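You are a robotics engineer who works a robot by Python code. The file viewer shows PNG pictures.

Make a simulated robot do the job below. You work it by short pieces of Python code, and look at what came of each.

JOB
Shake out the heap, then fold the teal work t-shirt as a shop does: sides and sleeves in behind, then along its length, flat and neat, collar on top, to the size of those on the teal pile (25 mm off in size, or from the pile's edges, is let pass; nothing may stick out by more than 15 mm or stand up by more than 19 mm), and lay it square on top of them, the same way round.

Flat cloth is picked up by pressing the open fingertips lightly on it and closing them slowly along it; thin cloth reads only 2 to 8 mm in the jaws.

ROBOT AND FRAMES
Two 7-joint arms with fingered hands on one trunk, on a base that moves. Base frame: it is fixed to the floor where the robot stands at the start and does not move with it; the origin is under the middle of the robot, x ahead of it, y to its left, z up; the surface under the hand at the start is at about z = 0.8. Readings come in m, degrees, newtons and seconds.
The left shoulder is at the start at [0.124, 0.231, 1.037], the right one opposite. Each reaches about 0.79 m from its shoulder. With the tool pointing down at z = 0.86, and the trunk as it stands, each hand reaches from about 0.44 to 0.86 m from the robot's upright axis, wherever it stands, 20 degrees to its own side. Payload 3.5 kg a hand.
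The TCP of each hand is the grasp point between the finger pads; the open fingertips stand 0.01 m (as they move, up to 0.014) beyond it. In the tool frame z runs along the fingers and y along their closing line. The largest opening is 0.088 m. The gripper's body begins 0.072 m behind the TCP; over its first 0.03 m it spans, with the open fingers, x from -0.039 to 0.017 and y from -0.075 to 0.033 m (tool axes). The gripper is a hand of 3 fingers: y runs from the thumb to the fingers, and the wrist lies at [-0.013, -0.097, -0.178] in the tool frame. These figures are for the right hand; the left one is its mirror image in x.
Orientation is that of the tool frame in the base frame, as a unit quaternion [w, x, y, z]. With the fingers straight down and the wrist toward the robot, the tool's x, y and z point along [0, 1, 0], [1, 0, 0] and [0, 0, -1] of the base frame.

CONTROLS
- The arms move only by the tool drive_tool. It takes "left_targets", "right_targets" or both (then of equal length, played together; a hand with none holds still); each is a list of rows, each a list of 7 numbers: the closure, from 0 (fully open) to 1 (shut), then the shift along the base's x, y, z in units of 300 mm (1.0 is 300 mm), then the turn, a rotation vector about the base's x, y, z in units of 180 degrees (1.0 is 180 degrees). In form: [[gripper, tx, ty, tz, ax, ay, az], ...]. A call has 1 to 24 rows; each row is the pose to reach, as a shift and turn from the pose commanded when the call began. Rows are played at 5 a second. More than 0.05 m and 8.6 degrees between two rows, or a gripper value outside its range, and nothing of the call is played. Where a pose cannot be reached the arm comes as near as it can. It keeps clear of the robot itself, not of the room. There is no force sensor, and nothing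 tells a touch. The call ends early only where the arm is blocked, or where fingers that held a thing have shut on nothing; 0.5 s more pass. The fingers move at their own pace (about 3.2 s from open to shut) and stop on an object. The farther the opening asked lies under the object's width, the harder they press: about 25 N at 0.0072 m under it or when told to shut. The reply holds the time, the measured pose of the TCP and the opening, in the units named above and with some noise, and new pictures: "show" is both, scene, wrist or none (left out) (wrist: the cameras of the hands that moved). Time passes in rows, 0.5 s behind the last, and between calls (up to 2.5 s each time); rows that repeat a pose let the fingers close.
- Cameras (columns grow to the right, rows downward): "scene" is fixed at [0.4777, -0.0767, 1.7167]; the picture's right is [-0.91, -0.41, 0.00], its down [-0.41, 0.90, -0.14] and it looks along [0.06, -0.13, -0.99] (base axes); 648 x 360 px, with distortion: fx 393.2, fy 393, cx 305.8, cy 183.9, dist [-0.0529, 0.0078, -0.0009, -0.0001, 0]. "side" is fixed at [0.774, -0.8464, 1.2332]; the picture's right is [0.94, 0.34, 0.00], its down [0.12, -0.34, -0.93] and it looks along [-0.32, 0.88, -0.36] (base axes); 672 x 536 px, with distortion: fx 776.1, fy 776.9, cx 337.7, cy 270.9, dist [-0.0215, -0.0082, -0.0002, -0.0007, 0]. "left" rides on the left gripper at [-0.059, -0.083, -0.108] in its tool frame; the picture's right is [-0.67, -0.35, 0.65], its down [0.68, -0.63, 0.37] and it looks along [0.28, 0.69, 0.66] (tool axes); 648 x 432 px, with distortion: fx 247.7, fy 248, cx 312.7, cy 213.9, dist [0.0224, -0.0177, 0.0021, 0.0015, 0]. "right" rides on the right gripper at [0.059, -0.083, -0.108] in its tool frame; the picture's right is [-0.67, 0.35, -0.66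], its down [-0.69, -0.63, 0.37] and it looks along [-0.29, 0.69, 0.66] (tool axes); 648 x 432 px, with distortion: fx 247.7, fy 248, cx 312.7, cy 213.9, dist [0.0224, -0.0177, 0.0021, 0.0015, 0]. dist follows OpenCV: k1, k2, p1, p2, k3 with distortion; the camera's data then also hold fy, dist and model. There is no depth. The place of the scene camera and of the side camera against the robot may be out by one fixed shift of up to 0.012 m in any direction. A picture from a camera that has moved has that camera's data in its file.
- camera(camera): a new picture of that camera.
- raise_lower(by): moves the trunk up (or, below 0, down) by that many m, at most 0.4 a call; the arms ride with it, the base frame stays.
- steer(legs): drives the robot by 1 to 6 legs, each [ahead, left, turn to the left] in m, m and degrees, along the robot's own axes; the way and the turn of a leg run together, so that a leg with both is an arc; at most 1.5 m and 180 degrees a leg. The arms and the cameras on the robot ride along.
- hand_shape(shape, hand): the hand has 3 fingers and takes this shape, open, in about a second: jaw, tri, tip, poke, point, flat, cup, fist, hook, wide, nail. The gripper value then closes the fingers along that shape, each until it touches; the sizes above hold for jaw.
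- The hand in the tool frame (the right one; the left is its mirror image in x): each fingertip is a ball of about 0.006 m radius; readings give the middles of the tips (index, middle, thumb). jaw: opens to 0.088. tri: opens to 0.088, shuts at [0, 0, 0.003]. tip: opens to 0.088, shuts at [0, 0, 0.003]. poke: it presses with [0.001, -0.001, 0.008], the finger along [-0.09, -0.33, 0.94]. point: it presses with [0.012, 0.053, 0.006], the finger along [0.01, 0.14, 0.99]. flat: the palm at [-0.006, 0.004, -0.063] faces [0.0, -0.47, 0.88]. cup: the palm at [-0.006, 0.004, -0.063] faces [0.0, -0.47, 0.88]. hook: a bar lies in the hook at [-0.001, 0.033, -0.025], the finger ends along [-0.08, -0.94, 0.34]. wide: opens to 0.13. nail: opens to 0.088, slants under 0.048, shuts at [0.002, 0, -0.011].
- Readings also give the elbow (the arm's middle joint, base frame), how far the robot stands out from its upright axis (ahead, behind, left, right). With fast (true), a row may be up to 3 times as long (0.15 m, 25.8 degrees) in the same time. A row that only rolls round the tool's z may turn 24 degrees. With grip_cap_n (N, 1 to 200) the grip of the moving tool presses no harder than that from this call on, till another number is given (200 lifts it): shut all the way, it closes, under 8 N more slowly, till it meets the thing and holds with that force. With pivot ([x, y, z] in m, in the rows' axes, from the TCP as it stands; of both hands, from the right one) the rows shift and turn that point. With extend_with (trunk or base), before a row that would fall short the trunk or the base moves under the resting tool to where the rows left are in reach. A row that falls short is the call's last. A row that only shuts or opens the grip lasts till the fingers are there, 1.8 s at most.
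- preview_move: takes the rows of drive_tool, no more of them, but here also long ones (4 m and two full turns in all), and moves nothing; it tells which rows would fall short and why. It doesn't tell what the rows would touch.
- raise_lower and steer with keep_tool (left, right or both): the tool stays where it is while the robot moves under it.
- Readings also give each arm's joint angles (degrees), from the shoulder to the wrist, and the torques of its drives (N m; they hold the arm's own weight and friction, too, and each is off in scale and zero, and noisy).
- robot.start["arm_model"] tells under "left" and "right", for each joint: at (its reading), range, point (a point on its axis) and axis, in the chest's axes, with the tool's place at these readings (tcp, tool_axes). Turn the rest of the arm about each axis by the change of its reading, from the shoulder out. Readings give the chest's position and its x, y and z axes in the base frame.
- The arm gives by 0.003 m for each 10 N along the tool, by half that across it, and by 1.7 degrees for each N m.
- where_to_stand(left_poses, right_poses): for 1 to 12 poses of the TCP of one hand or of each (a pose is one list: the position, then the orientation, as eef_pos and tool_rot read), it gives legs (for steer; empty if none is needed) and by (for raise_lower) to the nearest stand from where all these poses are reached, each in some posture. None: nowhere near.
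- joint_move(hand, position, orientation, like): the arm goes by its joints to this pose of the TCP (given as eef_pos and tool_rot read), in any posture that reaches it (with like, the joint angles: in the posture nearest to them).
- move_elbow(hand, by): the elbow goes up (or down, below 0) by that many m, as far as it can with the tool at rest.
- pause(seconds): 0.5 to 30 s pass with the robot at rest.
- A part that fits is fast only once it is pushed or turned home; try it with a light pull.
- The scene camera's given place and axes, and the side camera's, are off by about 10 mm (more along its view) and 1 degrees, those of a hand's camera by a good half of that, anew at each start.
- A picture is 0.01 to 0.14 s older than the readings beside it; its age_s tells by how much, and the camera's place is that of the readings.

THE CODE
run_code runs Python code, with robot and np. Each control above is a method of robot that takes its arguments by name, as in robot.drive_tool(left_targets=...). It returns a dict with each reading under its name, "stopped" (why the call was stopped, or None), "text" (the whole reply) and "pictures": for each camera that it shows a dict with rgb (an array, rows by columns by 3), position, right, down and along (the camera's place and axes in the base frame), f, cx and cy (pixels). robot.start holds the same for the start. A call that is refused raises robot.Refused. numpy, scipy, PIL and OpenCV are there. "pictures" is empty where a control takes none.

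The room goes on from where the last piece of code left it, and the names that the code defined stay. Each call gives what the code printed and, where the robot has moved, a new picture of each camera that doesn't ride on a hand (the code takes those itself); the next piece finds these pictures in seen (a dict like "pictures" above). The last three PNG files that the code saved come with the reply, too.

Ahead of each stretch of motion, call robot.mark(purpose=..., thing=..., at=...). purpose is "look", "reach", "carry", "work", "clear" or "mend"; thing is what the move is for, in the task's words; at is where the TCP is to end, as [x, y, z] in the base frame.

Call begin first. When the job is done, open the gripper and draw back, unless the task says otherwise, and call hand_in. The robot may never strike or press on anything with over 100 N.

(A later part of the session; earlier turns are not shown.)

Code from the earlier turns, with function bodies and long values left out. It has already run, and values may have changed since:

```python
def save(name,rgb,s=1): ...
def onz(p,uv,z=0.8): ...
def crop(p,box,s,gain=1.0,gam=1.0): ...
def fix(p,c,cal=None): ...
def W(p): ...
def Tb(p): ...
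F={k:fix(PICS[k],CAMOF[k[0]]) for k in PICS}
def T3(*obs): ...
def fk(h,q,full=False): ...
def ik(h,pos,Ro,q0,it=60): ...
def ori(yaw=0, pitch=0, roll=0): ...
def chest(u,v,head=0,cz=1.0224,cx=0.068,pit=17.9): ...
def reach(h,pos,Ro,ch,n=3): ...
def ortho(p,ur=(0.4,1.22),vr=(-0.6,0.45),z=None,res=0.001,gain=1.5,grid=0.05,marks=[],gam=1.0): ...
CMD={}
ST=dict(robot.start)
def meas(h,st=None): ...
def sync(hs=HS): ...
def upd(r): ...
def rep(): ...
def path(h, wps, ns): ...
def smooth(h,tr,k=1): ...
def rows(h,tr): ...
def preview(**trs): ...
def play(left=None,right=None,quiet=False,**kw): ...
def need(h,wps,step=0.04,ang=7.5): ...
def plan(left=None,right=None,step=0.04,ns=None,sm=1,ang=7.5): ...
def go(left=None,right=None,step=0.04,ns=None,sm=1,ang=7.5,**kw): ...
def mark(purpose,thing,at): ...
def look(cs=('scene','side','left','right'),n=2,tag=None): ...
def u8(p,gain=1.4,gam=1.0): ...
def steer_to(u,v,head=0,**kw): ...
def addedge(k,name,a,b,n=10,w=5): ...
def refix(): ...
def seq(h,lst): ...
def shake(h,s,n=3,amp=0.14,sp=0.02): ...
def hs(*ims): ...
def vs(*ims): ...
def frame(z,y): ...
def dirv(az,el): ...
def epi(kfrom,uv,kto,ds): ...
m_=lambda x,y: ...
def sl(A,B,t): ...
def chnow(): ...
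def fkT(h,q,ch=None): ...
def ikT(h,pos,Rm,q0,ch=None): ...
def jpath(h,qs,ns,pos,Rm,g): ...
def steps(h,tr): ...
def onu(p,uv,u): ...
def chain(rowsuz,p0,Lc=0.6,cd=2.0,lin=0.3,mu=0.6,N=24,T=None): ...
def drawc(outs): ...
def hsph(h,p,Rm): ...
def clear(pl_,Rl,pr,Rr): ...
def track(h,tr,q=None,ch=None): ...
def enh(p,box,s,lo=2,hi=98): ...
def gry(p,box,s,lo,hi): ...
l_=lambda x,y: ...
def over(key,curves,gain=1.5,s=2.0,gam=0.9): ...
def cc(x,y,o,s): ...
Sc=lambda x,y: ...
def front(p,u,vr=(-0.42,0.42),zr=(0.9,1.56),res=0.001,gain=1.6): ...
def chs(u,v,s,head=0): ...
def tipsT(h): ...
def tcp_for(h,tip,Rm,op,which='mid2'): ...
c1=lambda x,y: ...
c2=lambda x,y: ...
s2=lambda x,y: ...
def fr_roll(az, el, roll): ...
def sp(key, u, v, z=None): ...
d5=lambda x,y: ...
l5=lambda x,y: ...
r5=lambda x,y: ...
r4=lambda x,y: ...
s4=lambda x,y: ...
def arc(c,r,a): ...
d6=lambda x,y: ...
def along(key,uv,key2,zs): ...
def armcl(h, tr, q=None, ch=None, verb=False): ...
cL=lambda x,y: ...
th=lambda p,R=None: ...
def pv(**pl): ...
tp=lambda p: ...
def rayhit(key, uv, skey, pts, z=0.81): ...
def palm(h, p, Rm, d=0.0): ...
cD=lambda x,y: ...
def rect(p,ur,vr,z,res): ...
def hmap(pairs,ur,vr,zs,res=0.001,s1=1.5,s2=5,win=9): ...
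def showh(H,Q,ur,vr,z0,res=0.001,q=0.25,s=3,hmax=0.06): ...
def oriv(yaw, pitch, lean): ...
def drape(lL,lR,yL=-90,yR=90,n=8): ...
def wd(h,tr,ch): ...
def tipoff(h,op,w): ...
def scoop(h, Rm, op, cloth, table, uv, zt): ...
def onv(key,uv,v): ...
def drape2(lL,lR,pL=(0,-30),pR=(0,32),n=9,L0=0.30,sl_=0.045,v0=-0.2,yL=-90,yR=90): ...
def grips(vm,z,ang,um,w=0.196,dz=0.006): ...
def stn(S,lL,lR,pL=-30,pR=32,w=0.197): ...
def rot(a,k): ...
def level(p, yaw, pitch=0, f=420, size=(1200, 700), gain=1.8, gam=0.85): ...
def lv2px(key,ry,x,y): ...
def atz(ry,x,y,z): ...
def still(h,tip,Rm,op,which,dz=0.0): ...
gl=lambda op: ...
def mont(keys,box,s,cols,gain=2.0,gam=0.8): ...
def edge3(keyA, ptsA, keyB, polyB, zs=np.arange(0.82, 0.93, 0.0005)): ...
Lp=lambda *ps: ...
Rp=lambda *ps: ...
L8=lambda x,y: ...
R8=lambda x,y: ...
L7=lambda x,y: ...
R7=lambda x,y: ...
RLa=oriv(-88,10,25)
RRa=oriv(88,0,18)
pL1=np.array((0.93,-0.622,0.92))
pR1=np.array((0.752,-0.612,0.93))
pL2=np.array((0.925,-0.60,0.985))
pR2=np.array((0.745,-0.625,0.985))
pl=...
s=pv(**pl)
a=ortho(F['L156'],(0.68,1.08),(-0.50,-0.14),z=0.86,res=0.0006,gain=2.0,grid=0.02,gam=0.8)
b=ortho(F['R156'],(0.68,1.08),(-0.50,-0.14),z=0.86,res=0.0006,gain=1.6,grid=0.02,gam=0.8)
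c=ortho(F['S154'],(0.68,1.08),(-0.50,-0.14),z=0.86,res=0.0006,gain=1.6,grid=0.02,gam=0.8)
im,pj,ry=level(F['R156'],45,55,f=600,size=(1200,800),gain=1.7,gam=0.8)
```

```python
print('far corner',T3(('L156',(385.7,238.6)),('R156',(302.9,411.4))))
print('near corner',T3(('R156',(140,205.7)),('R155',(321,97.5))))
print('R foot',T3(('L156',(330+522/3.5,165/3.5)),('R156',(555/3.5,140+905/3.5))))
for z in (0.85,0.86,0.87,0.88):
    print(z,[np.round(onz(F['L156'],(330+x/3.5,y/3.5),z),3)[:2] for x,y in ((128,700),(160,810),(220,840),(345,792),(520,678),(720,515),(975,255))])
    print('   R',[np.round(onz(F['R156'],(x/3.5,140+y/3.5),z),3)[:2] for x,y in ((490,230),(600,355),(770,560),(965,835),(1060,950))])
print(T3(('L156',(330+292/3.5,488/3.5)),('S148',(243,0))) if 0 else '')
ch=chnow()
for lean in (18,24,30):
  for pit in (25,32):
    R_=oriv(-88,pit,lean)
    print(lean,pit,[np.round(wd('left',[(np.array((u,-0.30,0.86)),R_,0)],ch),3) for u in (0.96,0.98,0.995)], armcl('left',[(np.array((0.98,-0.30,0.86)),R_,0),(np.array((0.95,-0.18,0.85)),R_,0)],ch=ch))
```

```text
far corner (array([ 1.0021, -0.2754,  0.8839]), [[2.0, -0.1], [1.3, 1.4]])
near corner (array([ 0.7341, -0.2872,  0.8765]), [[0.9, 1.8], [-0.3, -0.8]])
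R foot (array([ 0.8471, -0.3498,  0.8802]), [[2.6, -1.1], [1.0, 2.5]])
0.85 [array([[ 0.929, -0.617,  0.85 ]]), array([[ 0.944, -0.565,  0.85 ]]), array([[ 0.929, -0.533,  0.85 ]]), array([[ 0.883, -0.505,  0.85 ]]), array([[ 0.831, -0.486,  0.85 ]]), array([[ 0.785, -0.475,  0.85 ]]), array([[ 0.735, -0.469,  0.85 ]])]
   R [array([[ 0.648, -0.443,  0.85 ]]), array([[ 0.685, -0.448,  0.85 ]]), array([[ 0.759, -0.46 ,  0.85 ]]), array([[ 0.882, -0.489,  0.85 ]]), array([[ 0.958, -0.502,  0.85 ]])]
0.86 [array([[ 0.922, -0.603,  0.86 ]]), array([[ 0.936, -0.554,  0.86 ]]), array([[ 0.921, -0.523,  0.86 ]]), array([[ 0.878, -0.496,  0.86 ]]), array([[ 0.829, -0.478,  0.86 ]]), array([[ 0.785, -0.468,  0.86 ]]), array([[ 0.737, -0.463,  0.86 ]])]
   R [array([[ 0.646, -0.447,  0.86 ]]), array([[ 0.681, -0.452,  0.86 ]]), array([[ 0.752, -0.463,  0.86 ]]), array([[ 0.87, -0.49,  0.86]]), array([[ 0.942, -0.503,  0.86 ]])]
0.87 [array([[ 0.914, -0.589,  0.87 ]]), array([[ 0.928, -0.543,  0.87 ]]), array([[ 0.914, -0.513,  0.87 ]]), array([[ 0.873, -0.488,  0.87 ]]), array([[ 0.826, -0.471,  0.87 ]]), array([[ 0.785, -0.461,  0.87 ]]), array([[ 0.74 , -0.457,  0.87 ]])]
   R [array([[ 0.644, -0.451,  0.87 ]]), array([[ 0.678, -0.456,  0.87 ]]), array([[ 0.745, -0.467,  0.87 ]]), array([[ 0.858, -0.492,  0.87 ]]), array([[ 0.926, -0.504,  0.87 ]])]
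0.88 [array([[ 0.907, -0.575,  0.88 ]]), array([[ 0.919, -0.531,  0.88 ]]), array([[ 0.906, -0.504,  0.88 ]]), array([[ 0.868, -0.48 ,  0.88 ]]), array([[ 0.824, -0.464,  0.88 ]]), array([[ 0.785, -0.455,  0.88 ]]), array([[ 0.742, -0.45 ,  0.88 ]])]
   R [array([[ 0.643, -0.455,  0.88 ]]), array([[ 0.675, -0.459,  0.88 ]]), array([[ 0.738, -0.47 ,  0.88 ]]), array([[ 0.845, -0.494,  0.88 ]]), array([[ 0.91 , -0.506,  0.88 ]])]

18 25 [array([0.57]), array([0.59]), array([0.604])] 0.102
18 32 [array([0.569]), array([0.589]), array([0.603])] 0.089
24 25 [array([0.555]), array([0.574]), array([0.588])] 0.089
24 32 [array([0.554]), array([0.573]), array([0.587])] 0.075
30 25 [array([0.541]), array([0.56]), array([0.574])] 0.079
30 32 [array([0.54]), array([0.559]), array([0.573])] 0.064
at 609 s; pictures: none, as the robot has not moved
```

```python
RLf=oriv(-88,31,21); RRf=oriv(88,-32,18)
aL=tcp_for('left',np.array((0.965,-0.245,0.895)),RLf,0.07,'thumb'); bL=tcp_for('left',np.array((0.965,-0.256,0.851)),RLf,0.07,'thumb')
aR=tcp_for('right',np.array((0.775,-0.256,0.895)),RRf,0.07,'mid2'); bR=tcp_for('right',np.array((0.775,-0.266,0.853)),RRf,0.07,'mid2')
pl=plan(left=[(aL,RLf,gl(0.07)),(bL,RLf,gl(0.07))],right=[(aR,RRf,gl(0.07)),(bR,RRf,gl(0.07))],ns=[5,4])
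s=pv(**pl); print(s[:300]); print(clear(aL,RLf,aR,RRf),clear(bL,RLf,bR,RRf),bL,bR)
if 'every row' in s:
    play(**pl)
    look(tag='157')
    print(tipsT('left'),tipsT('right'))
    im,pj,ry=level(F['L157'],-65,10,f=520,size=(1400,700),gain=2.2,gam=0.75); save('a.png',im)
    save('b.png',crop(F['R157'],(0,0,648,432),2,1.7,0.8))
    print(Tb(np.array(F['L157']['position'])))
```

```text
every row is in reach
0.06810208835330946 0.06754151052797018 [ 0.9655 -0.291   0.8742] [ 0.771  -0.2995  0.8766]
t 612.0 stopped None base [ 0.1826 -0.1646] -17.1 chest [ 0.2454 -0.1866  1.0291] 17.4 [-0.117, 0.337]
left [ 0.9658 -0.2931  0.8738] err mm [ 0.3 -2.  -0.4] deg 0.2 open 0.07 q [77.1, 27.7, -11.1, 49.5, 100.6, -63.4, -54.0] elb [ 0.65 -0.    0.92]
right [ 0.7718 -0.3007  0.8764] err mm [ 0.8 -1.2 -0.2] deg 0.1 open 0.0702 q [108.0, 24.6, -68.7, 71.1, 112.2, -98.3, -15.6] elb [ 0.53 -0.5   1.05]
[[ 0.9638 -0.3314  0.8903]
 [ 0.9771 -0.3264  0.8949]
 [ 0.9665 -0.2594  0.8499]] [[ 0.7693 -0.2691  0.8507]
 [ 0.7832 -0.2666  0.8554]
 [ 0.7714 -0.3378  0.8962]]
[ 0.8715 -0.1816  0.9012]
at 612 s; pictures: scene, side, a.png, b.png
```

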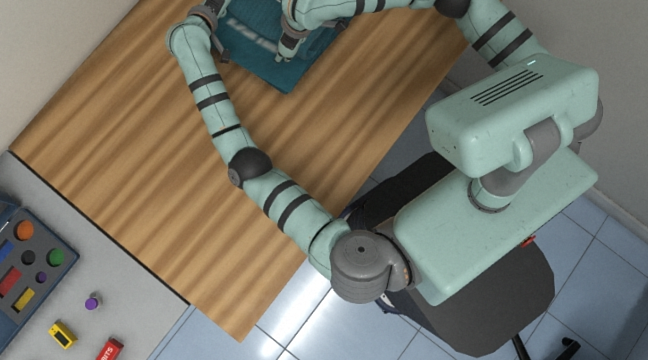

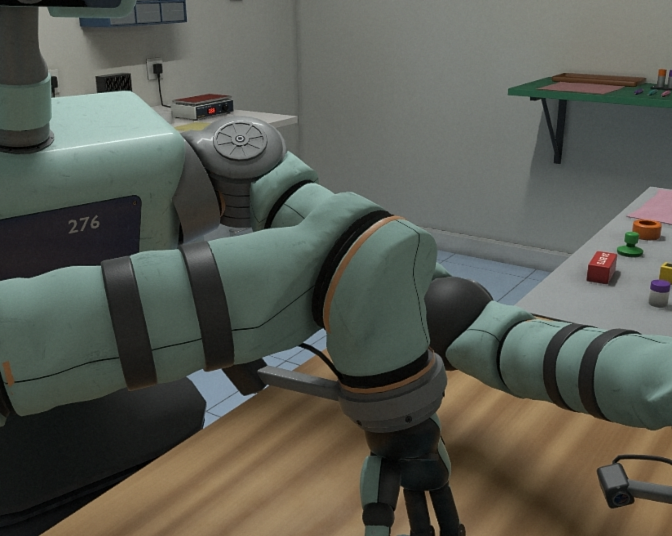

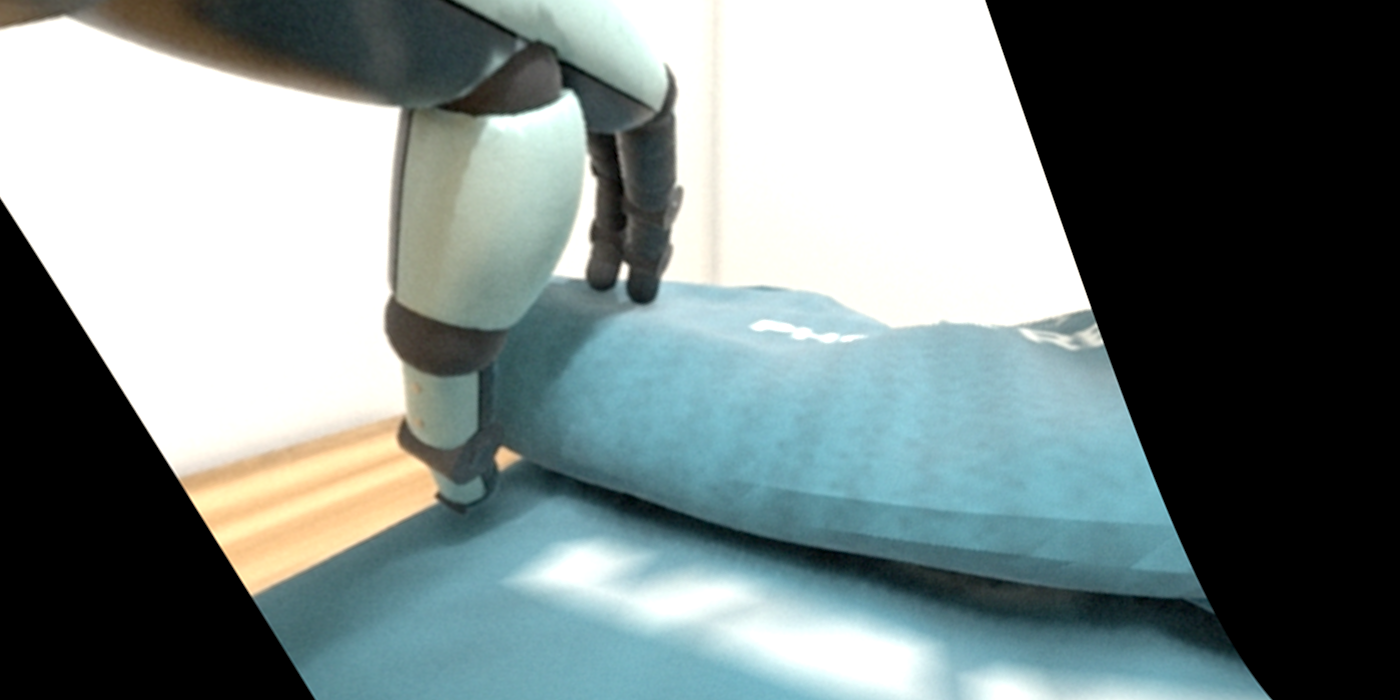

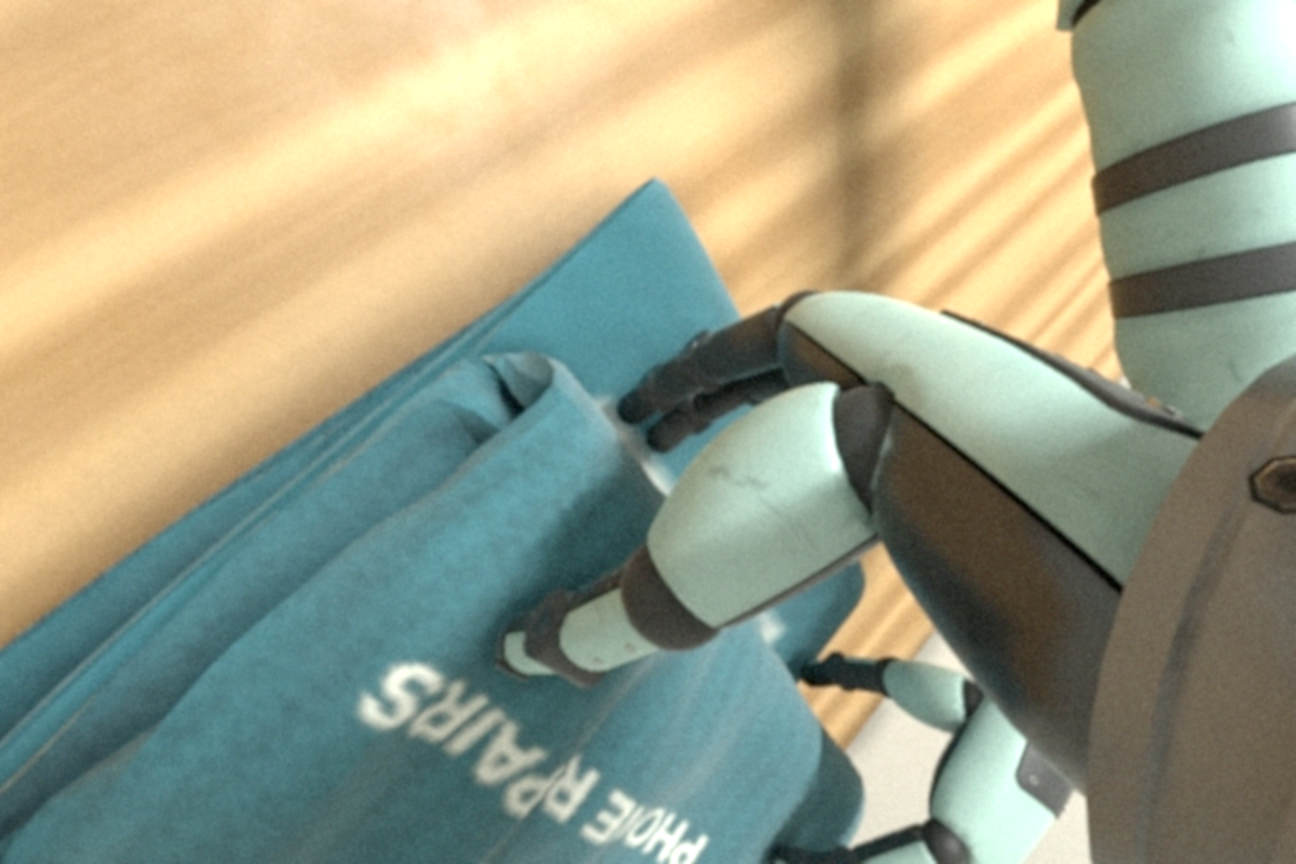

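```python
kL=[((0.965,-0.276,0.8495),0.054),((0.965,-0.290,0.8495),0.034),((0.965,-0.293,0.851),0.012),((0.965,-0.293,0.853),0.0)]
kR=[((0.775,-0.287,0.8525),0.054),((0.775,-0.301,0.8535),0.034),((0.775,-0.304,0.855),0.012),((0.775,-0.304,0.857),0.0)]
L=[(tcp_for('left',np.array(t),RLf,o,'thumb'),RLf,gl(o) if o>0 else 1.0) for t,o in kL]; L.append(L[-1])
Rr=[(tcp_for('right',np.array(t),RRf,o,'mid2'),RRf,gl(o) if o>0 else 1.0) for t,o in kR]; Rr.append(Rr[-1])
pl=plan(left=L,right=Rr,ns=[3,4,4,3,2])
s=pv(**pl); print(s[:300])
if 'every row' in s:
    play(**pl)
    look(tag='158')
    print(tipsT('left'),tipsT('right'))
    im,pj,ry=level(F['L158'],-65,10,f=520,size=(1400,700),gain=2.2,gam=0.75); save('a.png',im)
    save('b.png',crop(F['R158'],(0,0,648,432),2,1.7,0.8))
```

```text
every row is in reach
t 615.7 stopped None base [ 0.1826 -0.1646] -17.1 chest [ 0.2447 -0.1868  1.0291] 17.4 [-0.117, 0.337]
left [ 0.9637 -0.3011  0.8588] err mm [-0.7 -3.   0.6] deg 0.2 open 0.0 q [76.5, 26.1, -10.9, 48.0, 100.0, -61.9, -56.5] elb [ 0.65 -0.01  0.91]
right [ 0.772  -0.3092  0.862 ] err mm [-0.  -1.4 -0.1] deg 0.1 open 0.0 q [106.1, 25.3, -68.9, 72.0, 110.3, -97.1, -16.5] elb [ 0.53 -0.5   1.04]
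[[ 0.9602 -0.31    0.8567]
 [ 0.9763 -0.3062  0.8625]
 [ 0.9657 -0.292   0.8517]] [[ 0.7705 -0.3087  0.8562]
 [ 0.783  -0.3078  0.859 ]
 [ 0.773  -0.3201  0.865 ]]
at 617 s; pictures: scene, side, a.png, b.png
```

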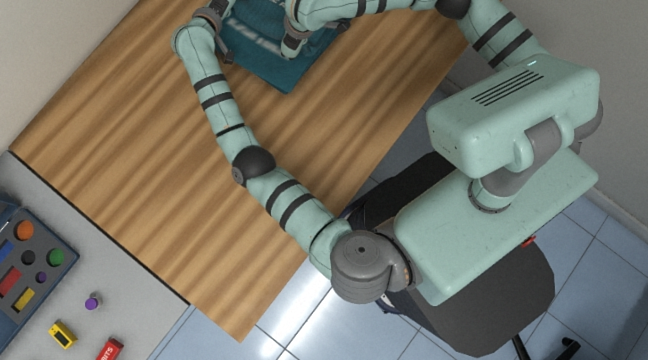

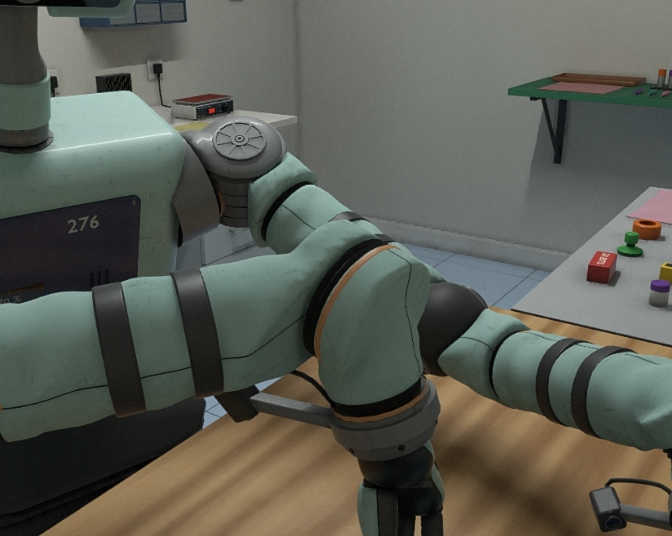

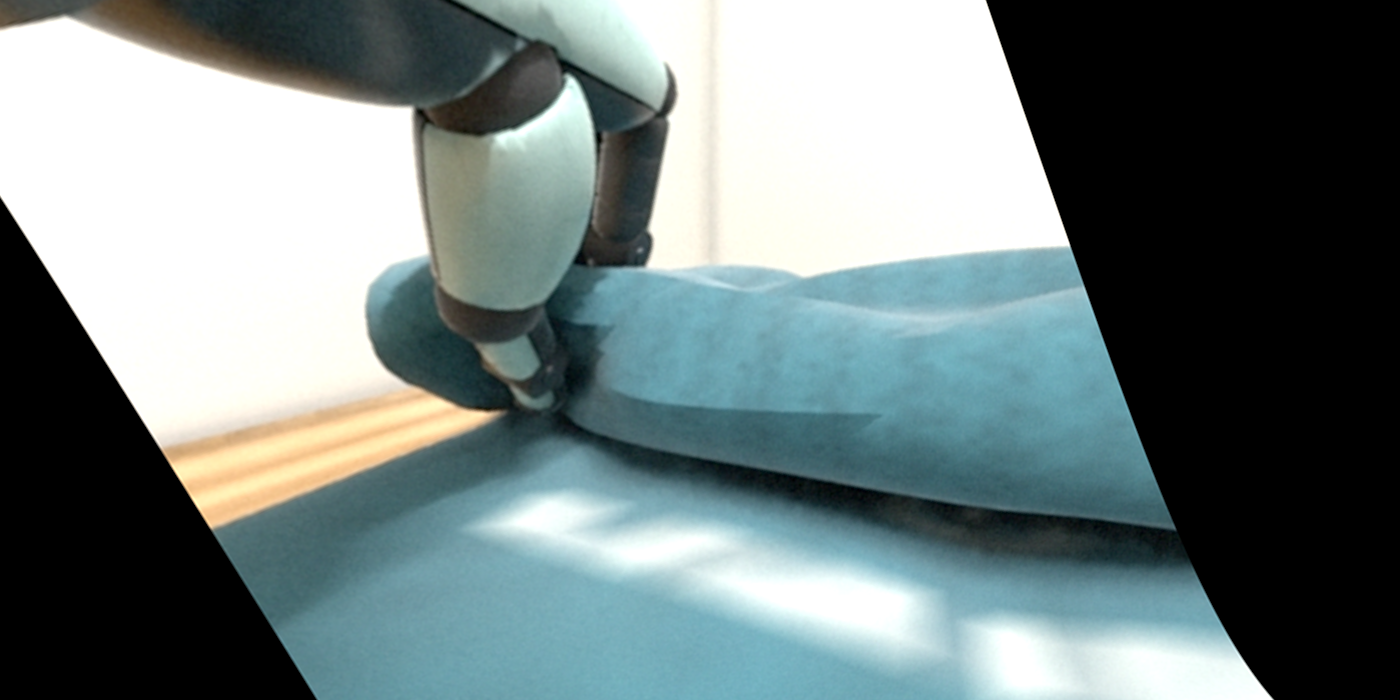

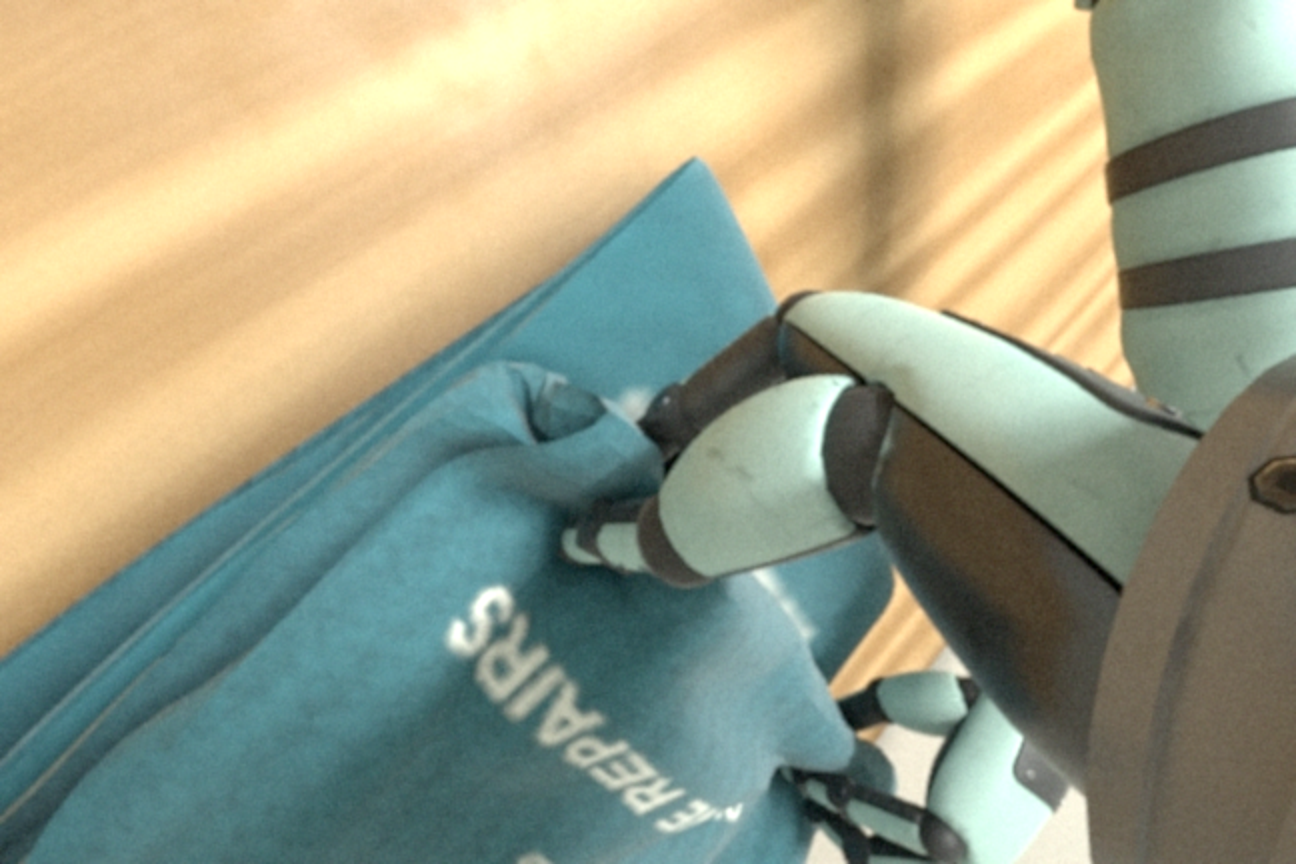

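```python
print([l for l in ST['text'].split('\n') if 'open' in l][:4] if isinstance(ST,dict) and 'text' in ST else '')
pL0=CMD['left'][0].copy(); pR0=CMD['right'][0].copy()
d1=np.array((-0.002,0.006,0.013)); dL=np.array((-0.010,0.038,0.016)); dR=np.array((-0.009,0.038,0.016))
pl=plan(left=[(pL0+d1,RLf,1.0),(pL0+dL,RLf,1.0)],right=[(pR0+d1,RRf,1.0),(pR0+dR,RRf,1.0)],ns=[2,5])
s=pv(**pl); print(s[:300])
if 'every row' in s:
    mark('carry','teal t-shirt: square on the pile',pL0+np.array((-0.018,0.072,0)))
    play(**pl)
    look(tag='159')
    print(tipsT('left'),tipsT('right'))
    im,pj,ry=level(F['L159'],-65,10,f=520,size=(1400,700),gain=2.2,gam=0.75); save('a.png',im)
    save('b.png',crop(F['R159'],(0,0,648,432),2,1.7,0.8))
    save('c.png',hs(ortho(F['S158'],(0.66,1.06),(-0.5,-0.14),z=0.835,res=0.0006,gain=1.6,grid=0.02,gam=0.8),ortho(F['S159'],(0.66,1.06),(-0.5,-0.14),z=0.835,res=0.0006,gain=1.6,grid=0.02,gam=0.8)))
```

```text
['left_opening: 0.0878', 'right_opening: 0.0876']
every row is in reach
t 621.8 stopped None base [ 0.1826 -0.1646] -17.1 chest [ 0.2454 -0.1863  1.029 ] 17.4 [-0.117, 0.337]
left [ 0.9541 -0.2617  0.8732] err mm [-0.4 -1.6 -1. ] deg 0.2 open 0.0 q [71.4, 31.6, -10.2, 58.9, 101.4, -65.5, -49.5] elb [0.64 0.03 0.9 ]
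right [ 0.7638 -0.271   0.8777] err mm [ 0.8 -1.2 -0.4] deg 0.1 open 0.0 q [109.5, 21.2, -69.3, 70.7, 112.0, -98.5, -12.2] elb [ 0.53 -0.48  1.05]
[[ 0.9505 -0.2705  0.8711]
 [ 0.9645 -0.2663  0.8762]
 [ 0.956  -0.2526  0.8661]] [[ 0.7609 -0.2707  0.872 ]
 [ 0.7749 -0.2689  0.8738]
 [ 0.7648 -0.2819  0.8807]]
at 623 s; pictures: scene, side, a.png, b.png, c.png
```

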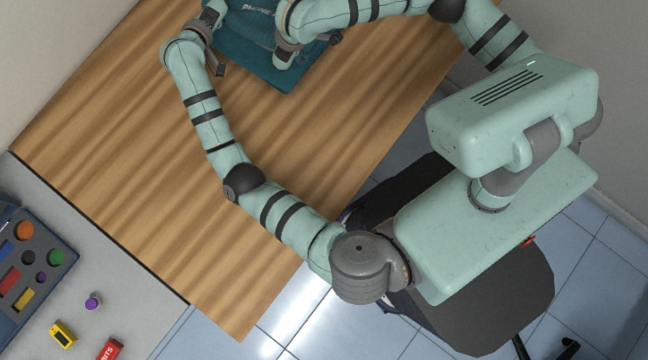

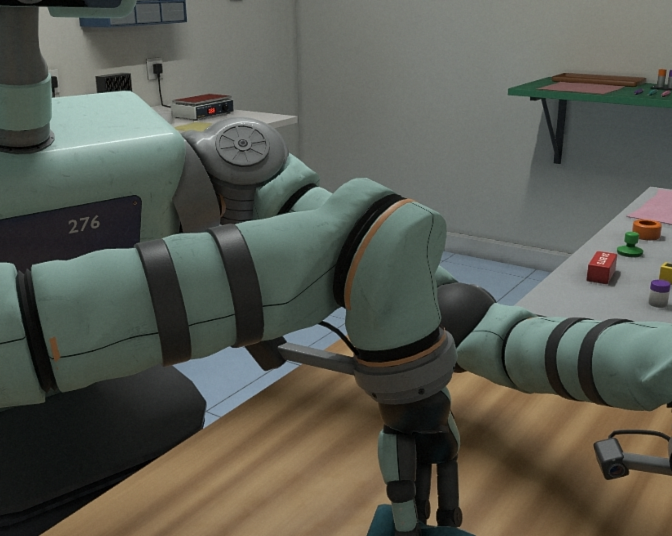

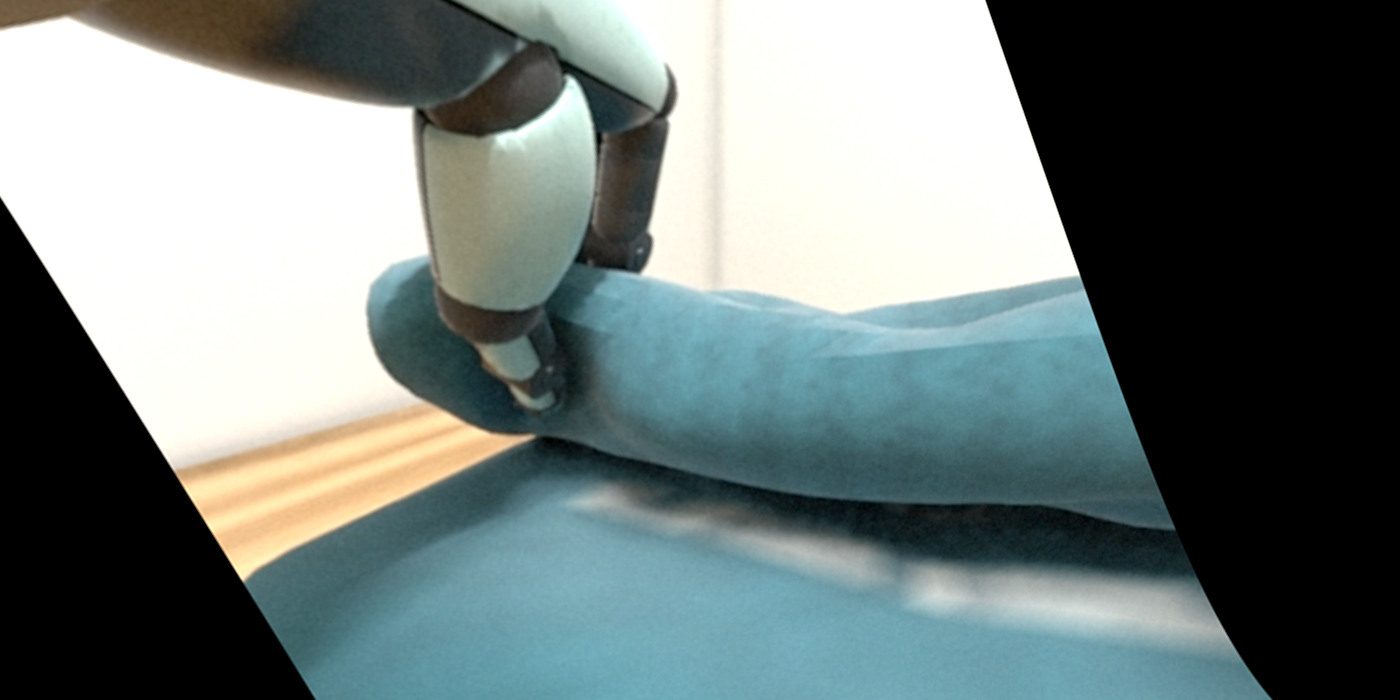

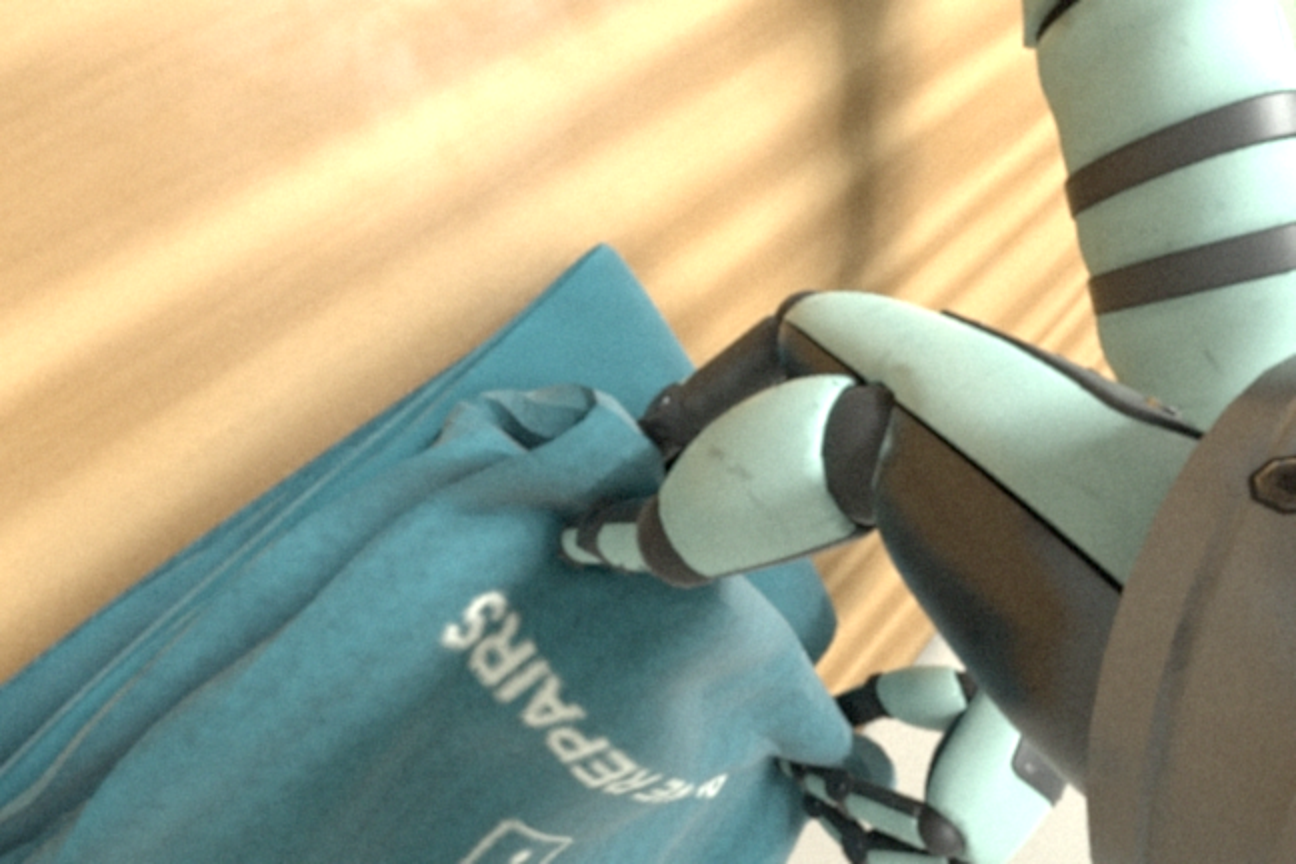

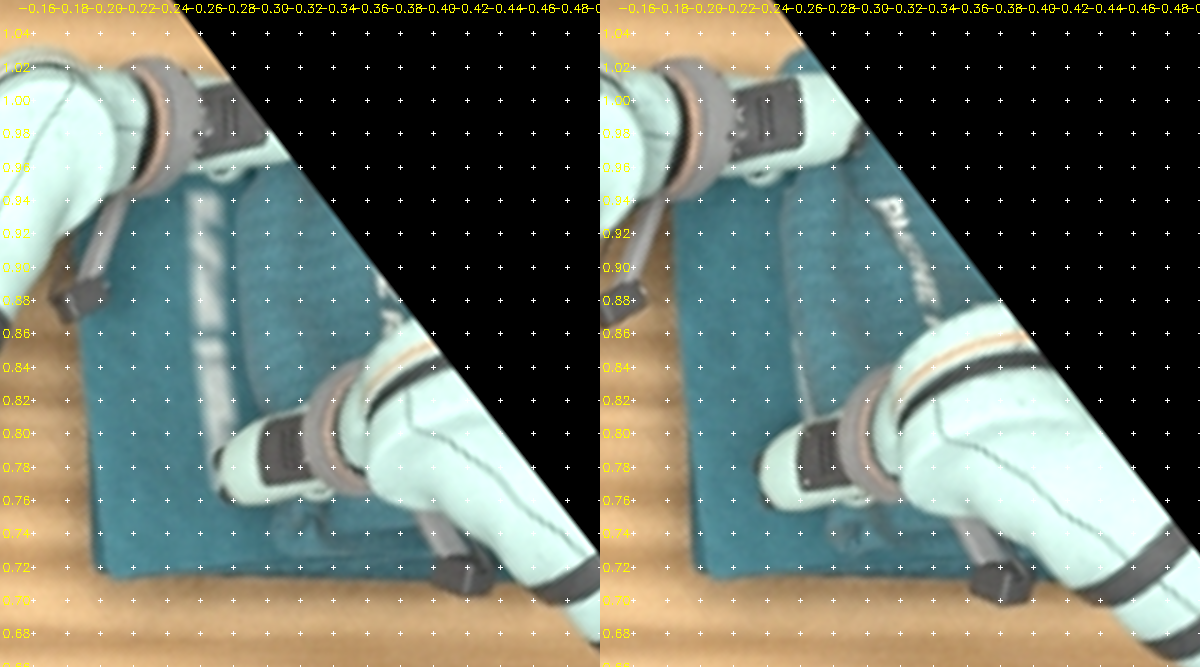

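```python
a=ortho(F['R159'],(0.68,1.04),(-0.50,-0.16),z=0.872,res=0.0005,gain=1.6,grid=0.02,gam=0.8)
c=ortho(F['S159'],(0.68,1.04),(-0.50,-0.16),z=0.872,res=0.0005,gain=1.6,grid=0.02,gam=0.8)
save('a.png',hs(a,c))
print(Tb(np.array(F['R159']['position'])))
```

```text
[ 0.6834 -0.2884  0.9894]
at 623 s; pictures: a.png
```

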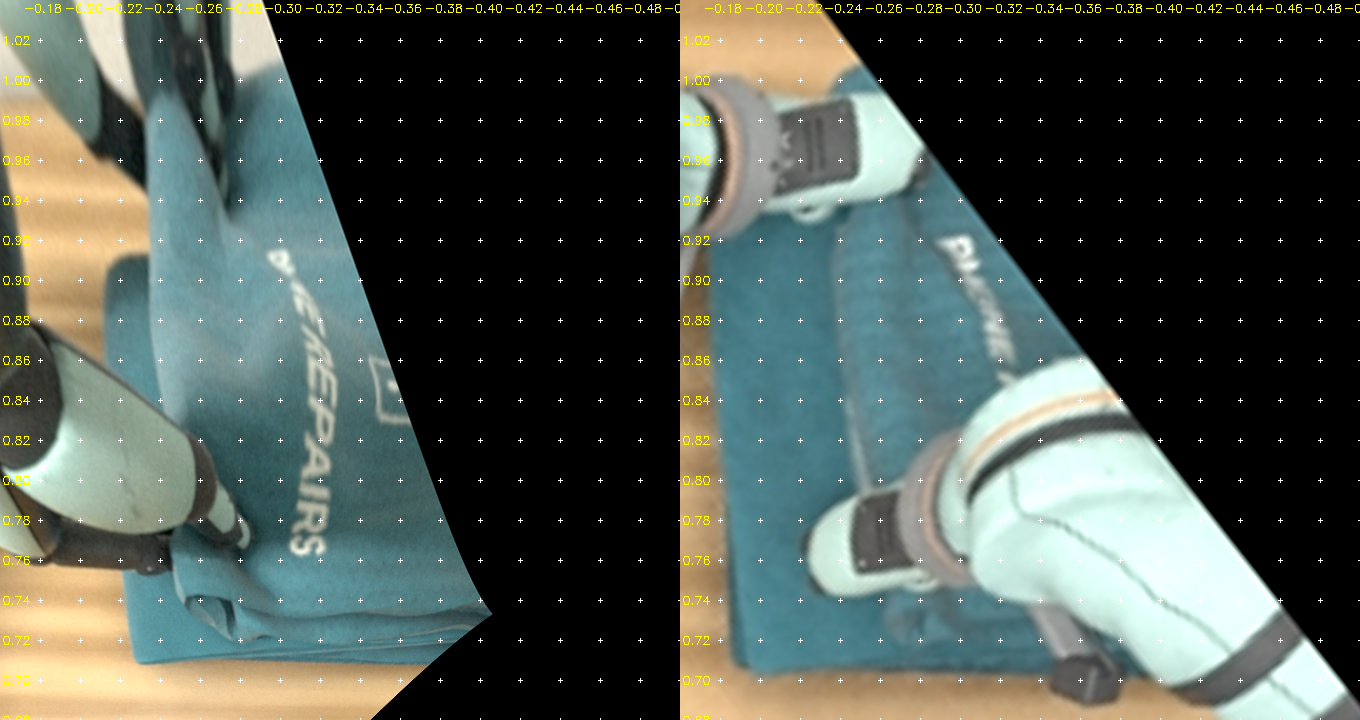

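```python
pL0=CMD['left'][0].copy(); pR0=CMD['right'][0].copy()
RLg=oriv(-88,36,21); RRg=oriv(88,-38,18)
aL=pL0+np.array((-0.007,0.028,-0.002)); aR=pR0+np.array((-0.010,0.033,-0.002))
bL=pL0+np.array((-0.007,0.033,-0.016)); bR=pR0+np.array((-0.010,0.038,-0.016))
pl=plan(left=[(aL,RLf,1.0),(bL,RLg,1.0)],right=[(aR,RRf,1.0),(bR,RRg,1.0)],ns=[4,3])
s=pv(**pl); print(s[:300], armcl('left',[(bL,RLg,1)],ch=chnow()))
if 'every row' in s:
    play(**pl)
    look(tag='160')
    print(tipsT('left'),tipsT('right'))
    im,pj,ry=level(F['L160'],-65,10,f=520,size=(1400,700),gain=2.2,gam=0.75); save('a.png',im)
    save('b.png',crop(F['R160'],(0,0,648,432),2,1.7,0.8))
    a=ortho(F['R160'],(0.68,1.04),(-0.48,-0.14),z=0.862,res=0.0005,gain=1.6,grid=0.02,gam=0.8)
    c=ortho(F['S160'],(0.68,1.04),(-0.48,-0.14),z=0.862,res=0.0005,gain=1.6,grid=0.02,gam=0.8)
    save('c.png',hs(a,c))
```

```text
every row is in reach 0.076
t 626.0 stopped None base [ 0.1826 -0.1646] -17.1 chest [ 0.2449 -0.1858  1.0291] 17.4 [-0.117, 0.337]
left [ 0.9472 -0.2282  0.8586] err mm [-0.3 -1.1  0.4] deg 0.1 open 0.0 q [64.4, 32.7, -5.1, 63.0, 107.1, -65.6, -54.6] elb [0.63 0.05 0.87]
right [ 0.7533 -0.2329  0.8624] err mm [ 0.3 -1.1  0.3] deg 0.1 open 0.0 q [112.3, 13.0, -73.2, 65.7, 111.3, -101.1, -7.9] elb [ 0.53 -0.43  1.05]
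[[ 0.9436 -0.2372  0.8572]
 [ 0.9576 -0.2325  0.862 ]
 [ 0.9492 -0.2197  0.8507]] [[ 0.7504 -0.2332  0.8567]
 [ 0.7644 -0.2312  0.8583]
 [ 0.7543 -0.2435  0.8665]]
at 626 s; pictures: scene, side, a.png, b.png, c.png
```

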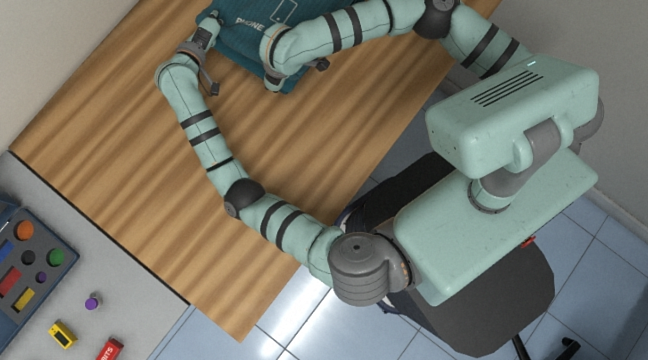

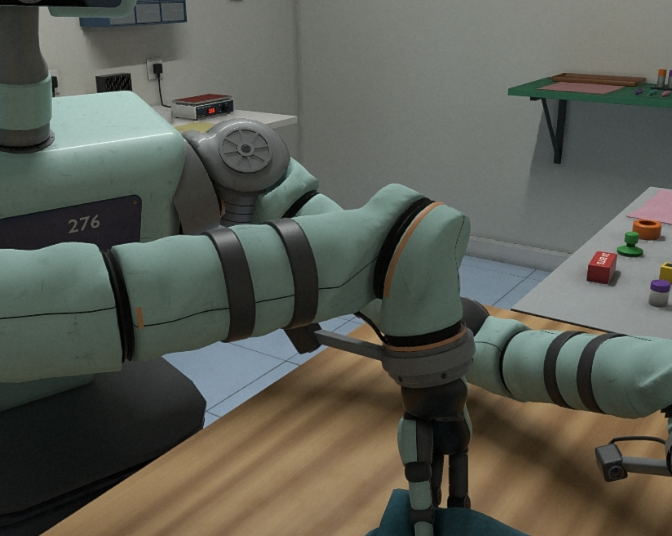

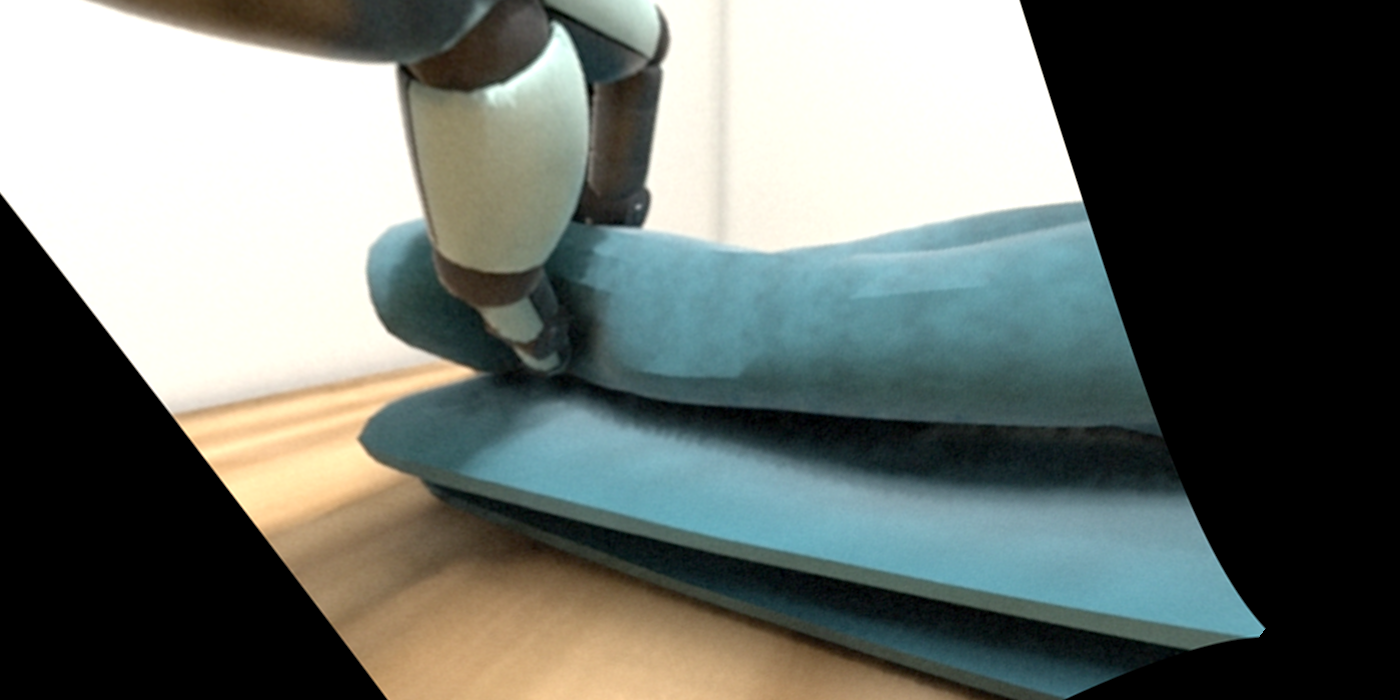

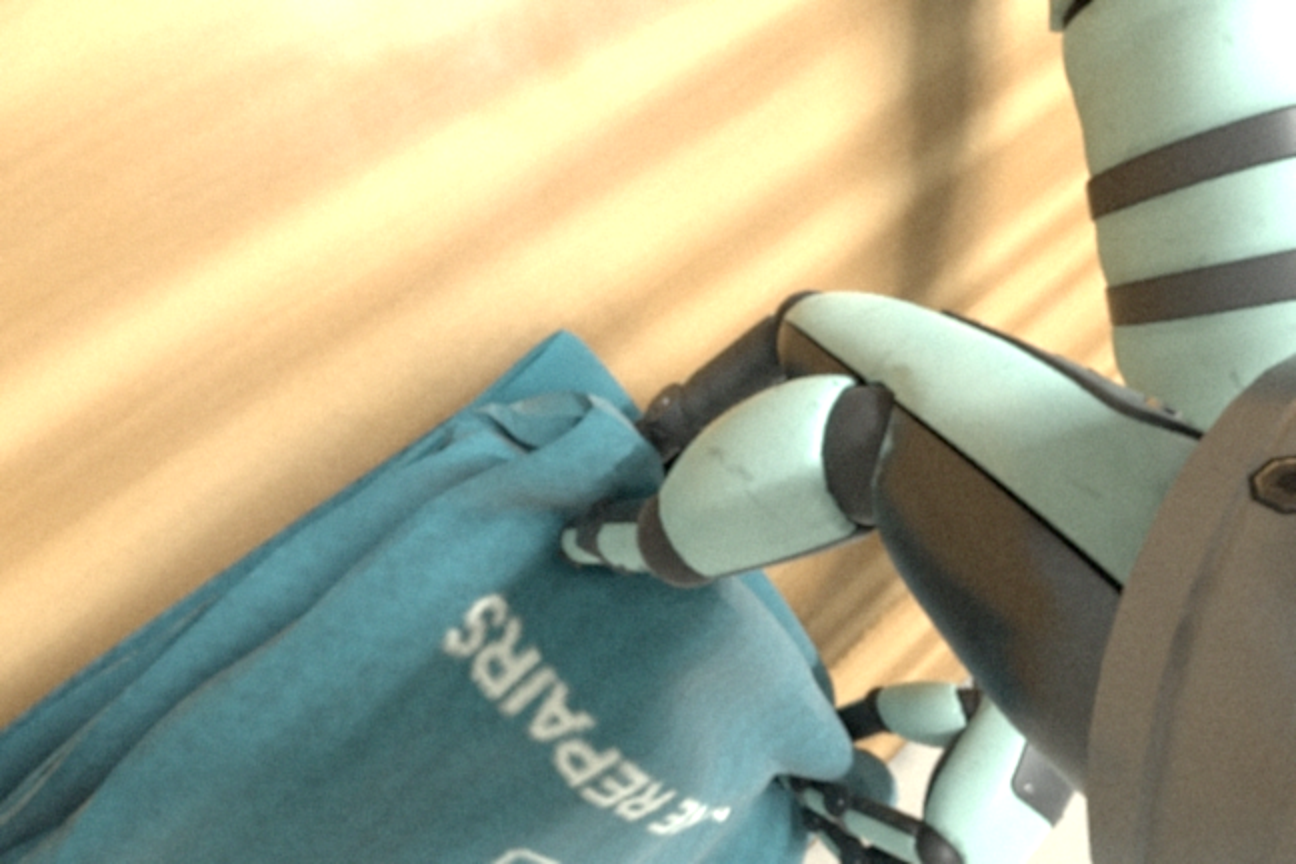

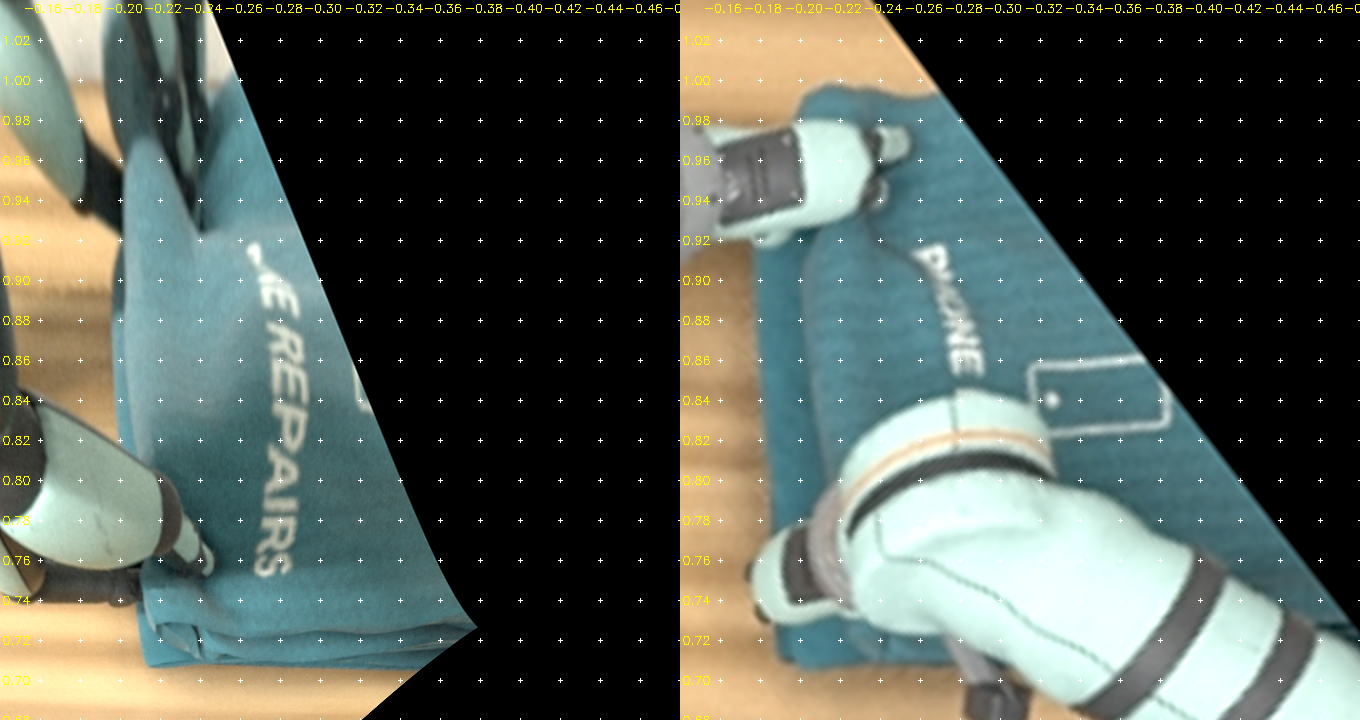

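```python
pL0=CMD['left'][0].copy(); pR0=CMD['right'][0].copy()
up=np.array((0,0,0.005))
mark('clear','teal t-shirt: fold edge',pL0+np.array((0,0.07,0.06)))
pl=plan(left=[(pL0+up,RLg,1.0),(pL0+up,RLg,gl(0.024))],right=[(pR0+up,RRg,1.0),(pR0+up,RRg,gl(0.024))],ns=[1,1],sm=0)
print(pl)
play(**pl,quiet=True)
aL=tcp_for('left',np.array((0.948,-0.185,0.853)),RLg,0.042,'thumb'); aR=tcp_for('right',np.array((0.757,-0.192,0.858)),RRg,0.042,'mid2')
bL=np.array((0.945,-0.160,0.905)); bR=np.array((0.752,-0.178,0.915))
pl=plan(left=[(aL,RLg,gl(0.045)),(bL,RLg,gl(0.05))],right=[(aR,RRg,gl(0.045)),(bR,RRf,gl(0.05))],ns=[4,3])
s=pv(**pl); print(s[:300])
if 'every row' in s:
    play(**pl)
    look(tag='161')
    im,pj,ry=level(F['L161'],-75,10,f=520,size=(1400,700),gain=2.2,gam=0.75); save('a.png',im)
    save('b.png',crop(F['R161'],(0,0,648,432),2,1.7,0.8))
    a=ortho(F['R161'],(0.68,1.04),(-0.48,-0.14),z=0.862,res=0.0005,gain=1.6,grid=0.02,gam=0.8)
    c=ortho(F['S161'],(0.68,1.04),(-0.48,-0.14),z=0.862,res=0.0005,gain=1.6,grid=0.02,gam=0.8)
    save('c.png',hs(a,c))
```

```text
{'left': [(array([ 0.9475, -0.2271,  0.8632]), array([[ 0.9257,  0.0282,  0.3773],
       [ 0.2431, -0.8085, -0.5359],
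       [ 0.2899,  0.5878, -0.7553]]), np.float64(1.0)), (array([ 0.9475, -0.2271,  0.8632]), array([[ 0.9257,  0.0282,  0.3773],
       [ 0.2431, -0.8085, -0.5359],
       [ 0.2899,  0.5878, -0.7553]]), np.float64(0.7272727272727273))], 'right': [(array([ 0.753 , -0.2318,  0.8671]), array([[-0.9571,  0.0275,  0.2884],
       [-0.1569,  0.7875, -0.596 ],
       [-0.2435, -0.6157, -0.7494]]), np.float64(1.0)), (array([ 0.753 , -0.2318,  0.8671]), array([[-0.9571,  0.0275,  0.2884],
       [-0.1569,  0.7875, -0.596 ],
       [-0.2435, -0.6157, -0.7494]]), np.float64(0.7272727272727273))]}
every row is in reach
t 630.2 stopped None base [ 0.1826 -0.1646] -17.1 chest [ 0.2452 -0.1854  1.029 ] 17.4 [-0.117, 0.337]
left [ 0.9449 -0.1612  0.9046] err mm [-0.1 -1.2 -0.4] deg 0.2 open 0.0493 q [62.5, 41.5, -1.8, 68.4, 114.2, -72.9, -48.2] elb [0.63 0.1  0.89]
right [ 0.7523 -0.1786  0.9149] err mm [ 0.3 -0.6 -0.1] deg 0.2 open 0.0493 q [118.2, 7.5, -67.8, 57.4, 115.9, -101.8, -8.3] elb [ 0.53 -0.39  1.08]
at 630 s; pictures: scene, side, a.png, b.png, c.png
```

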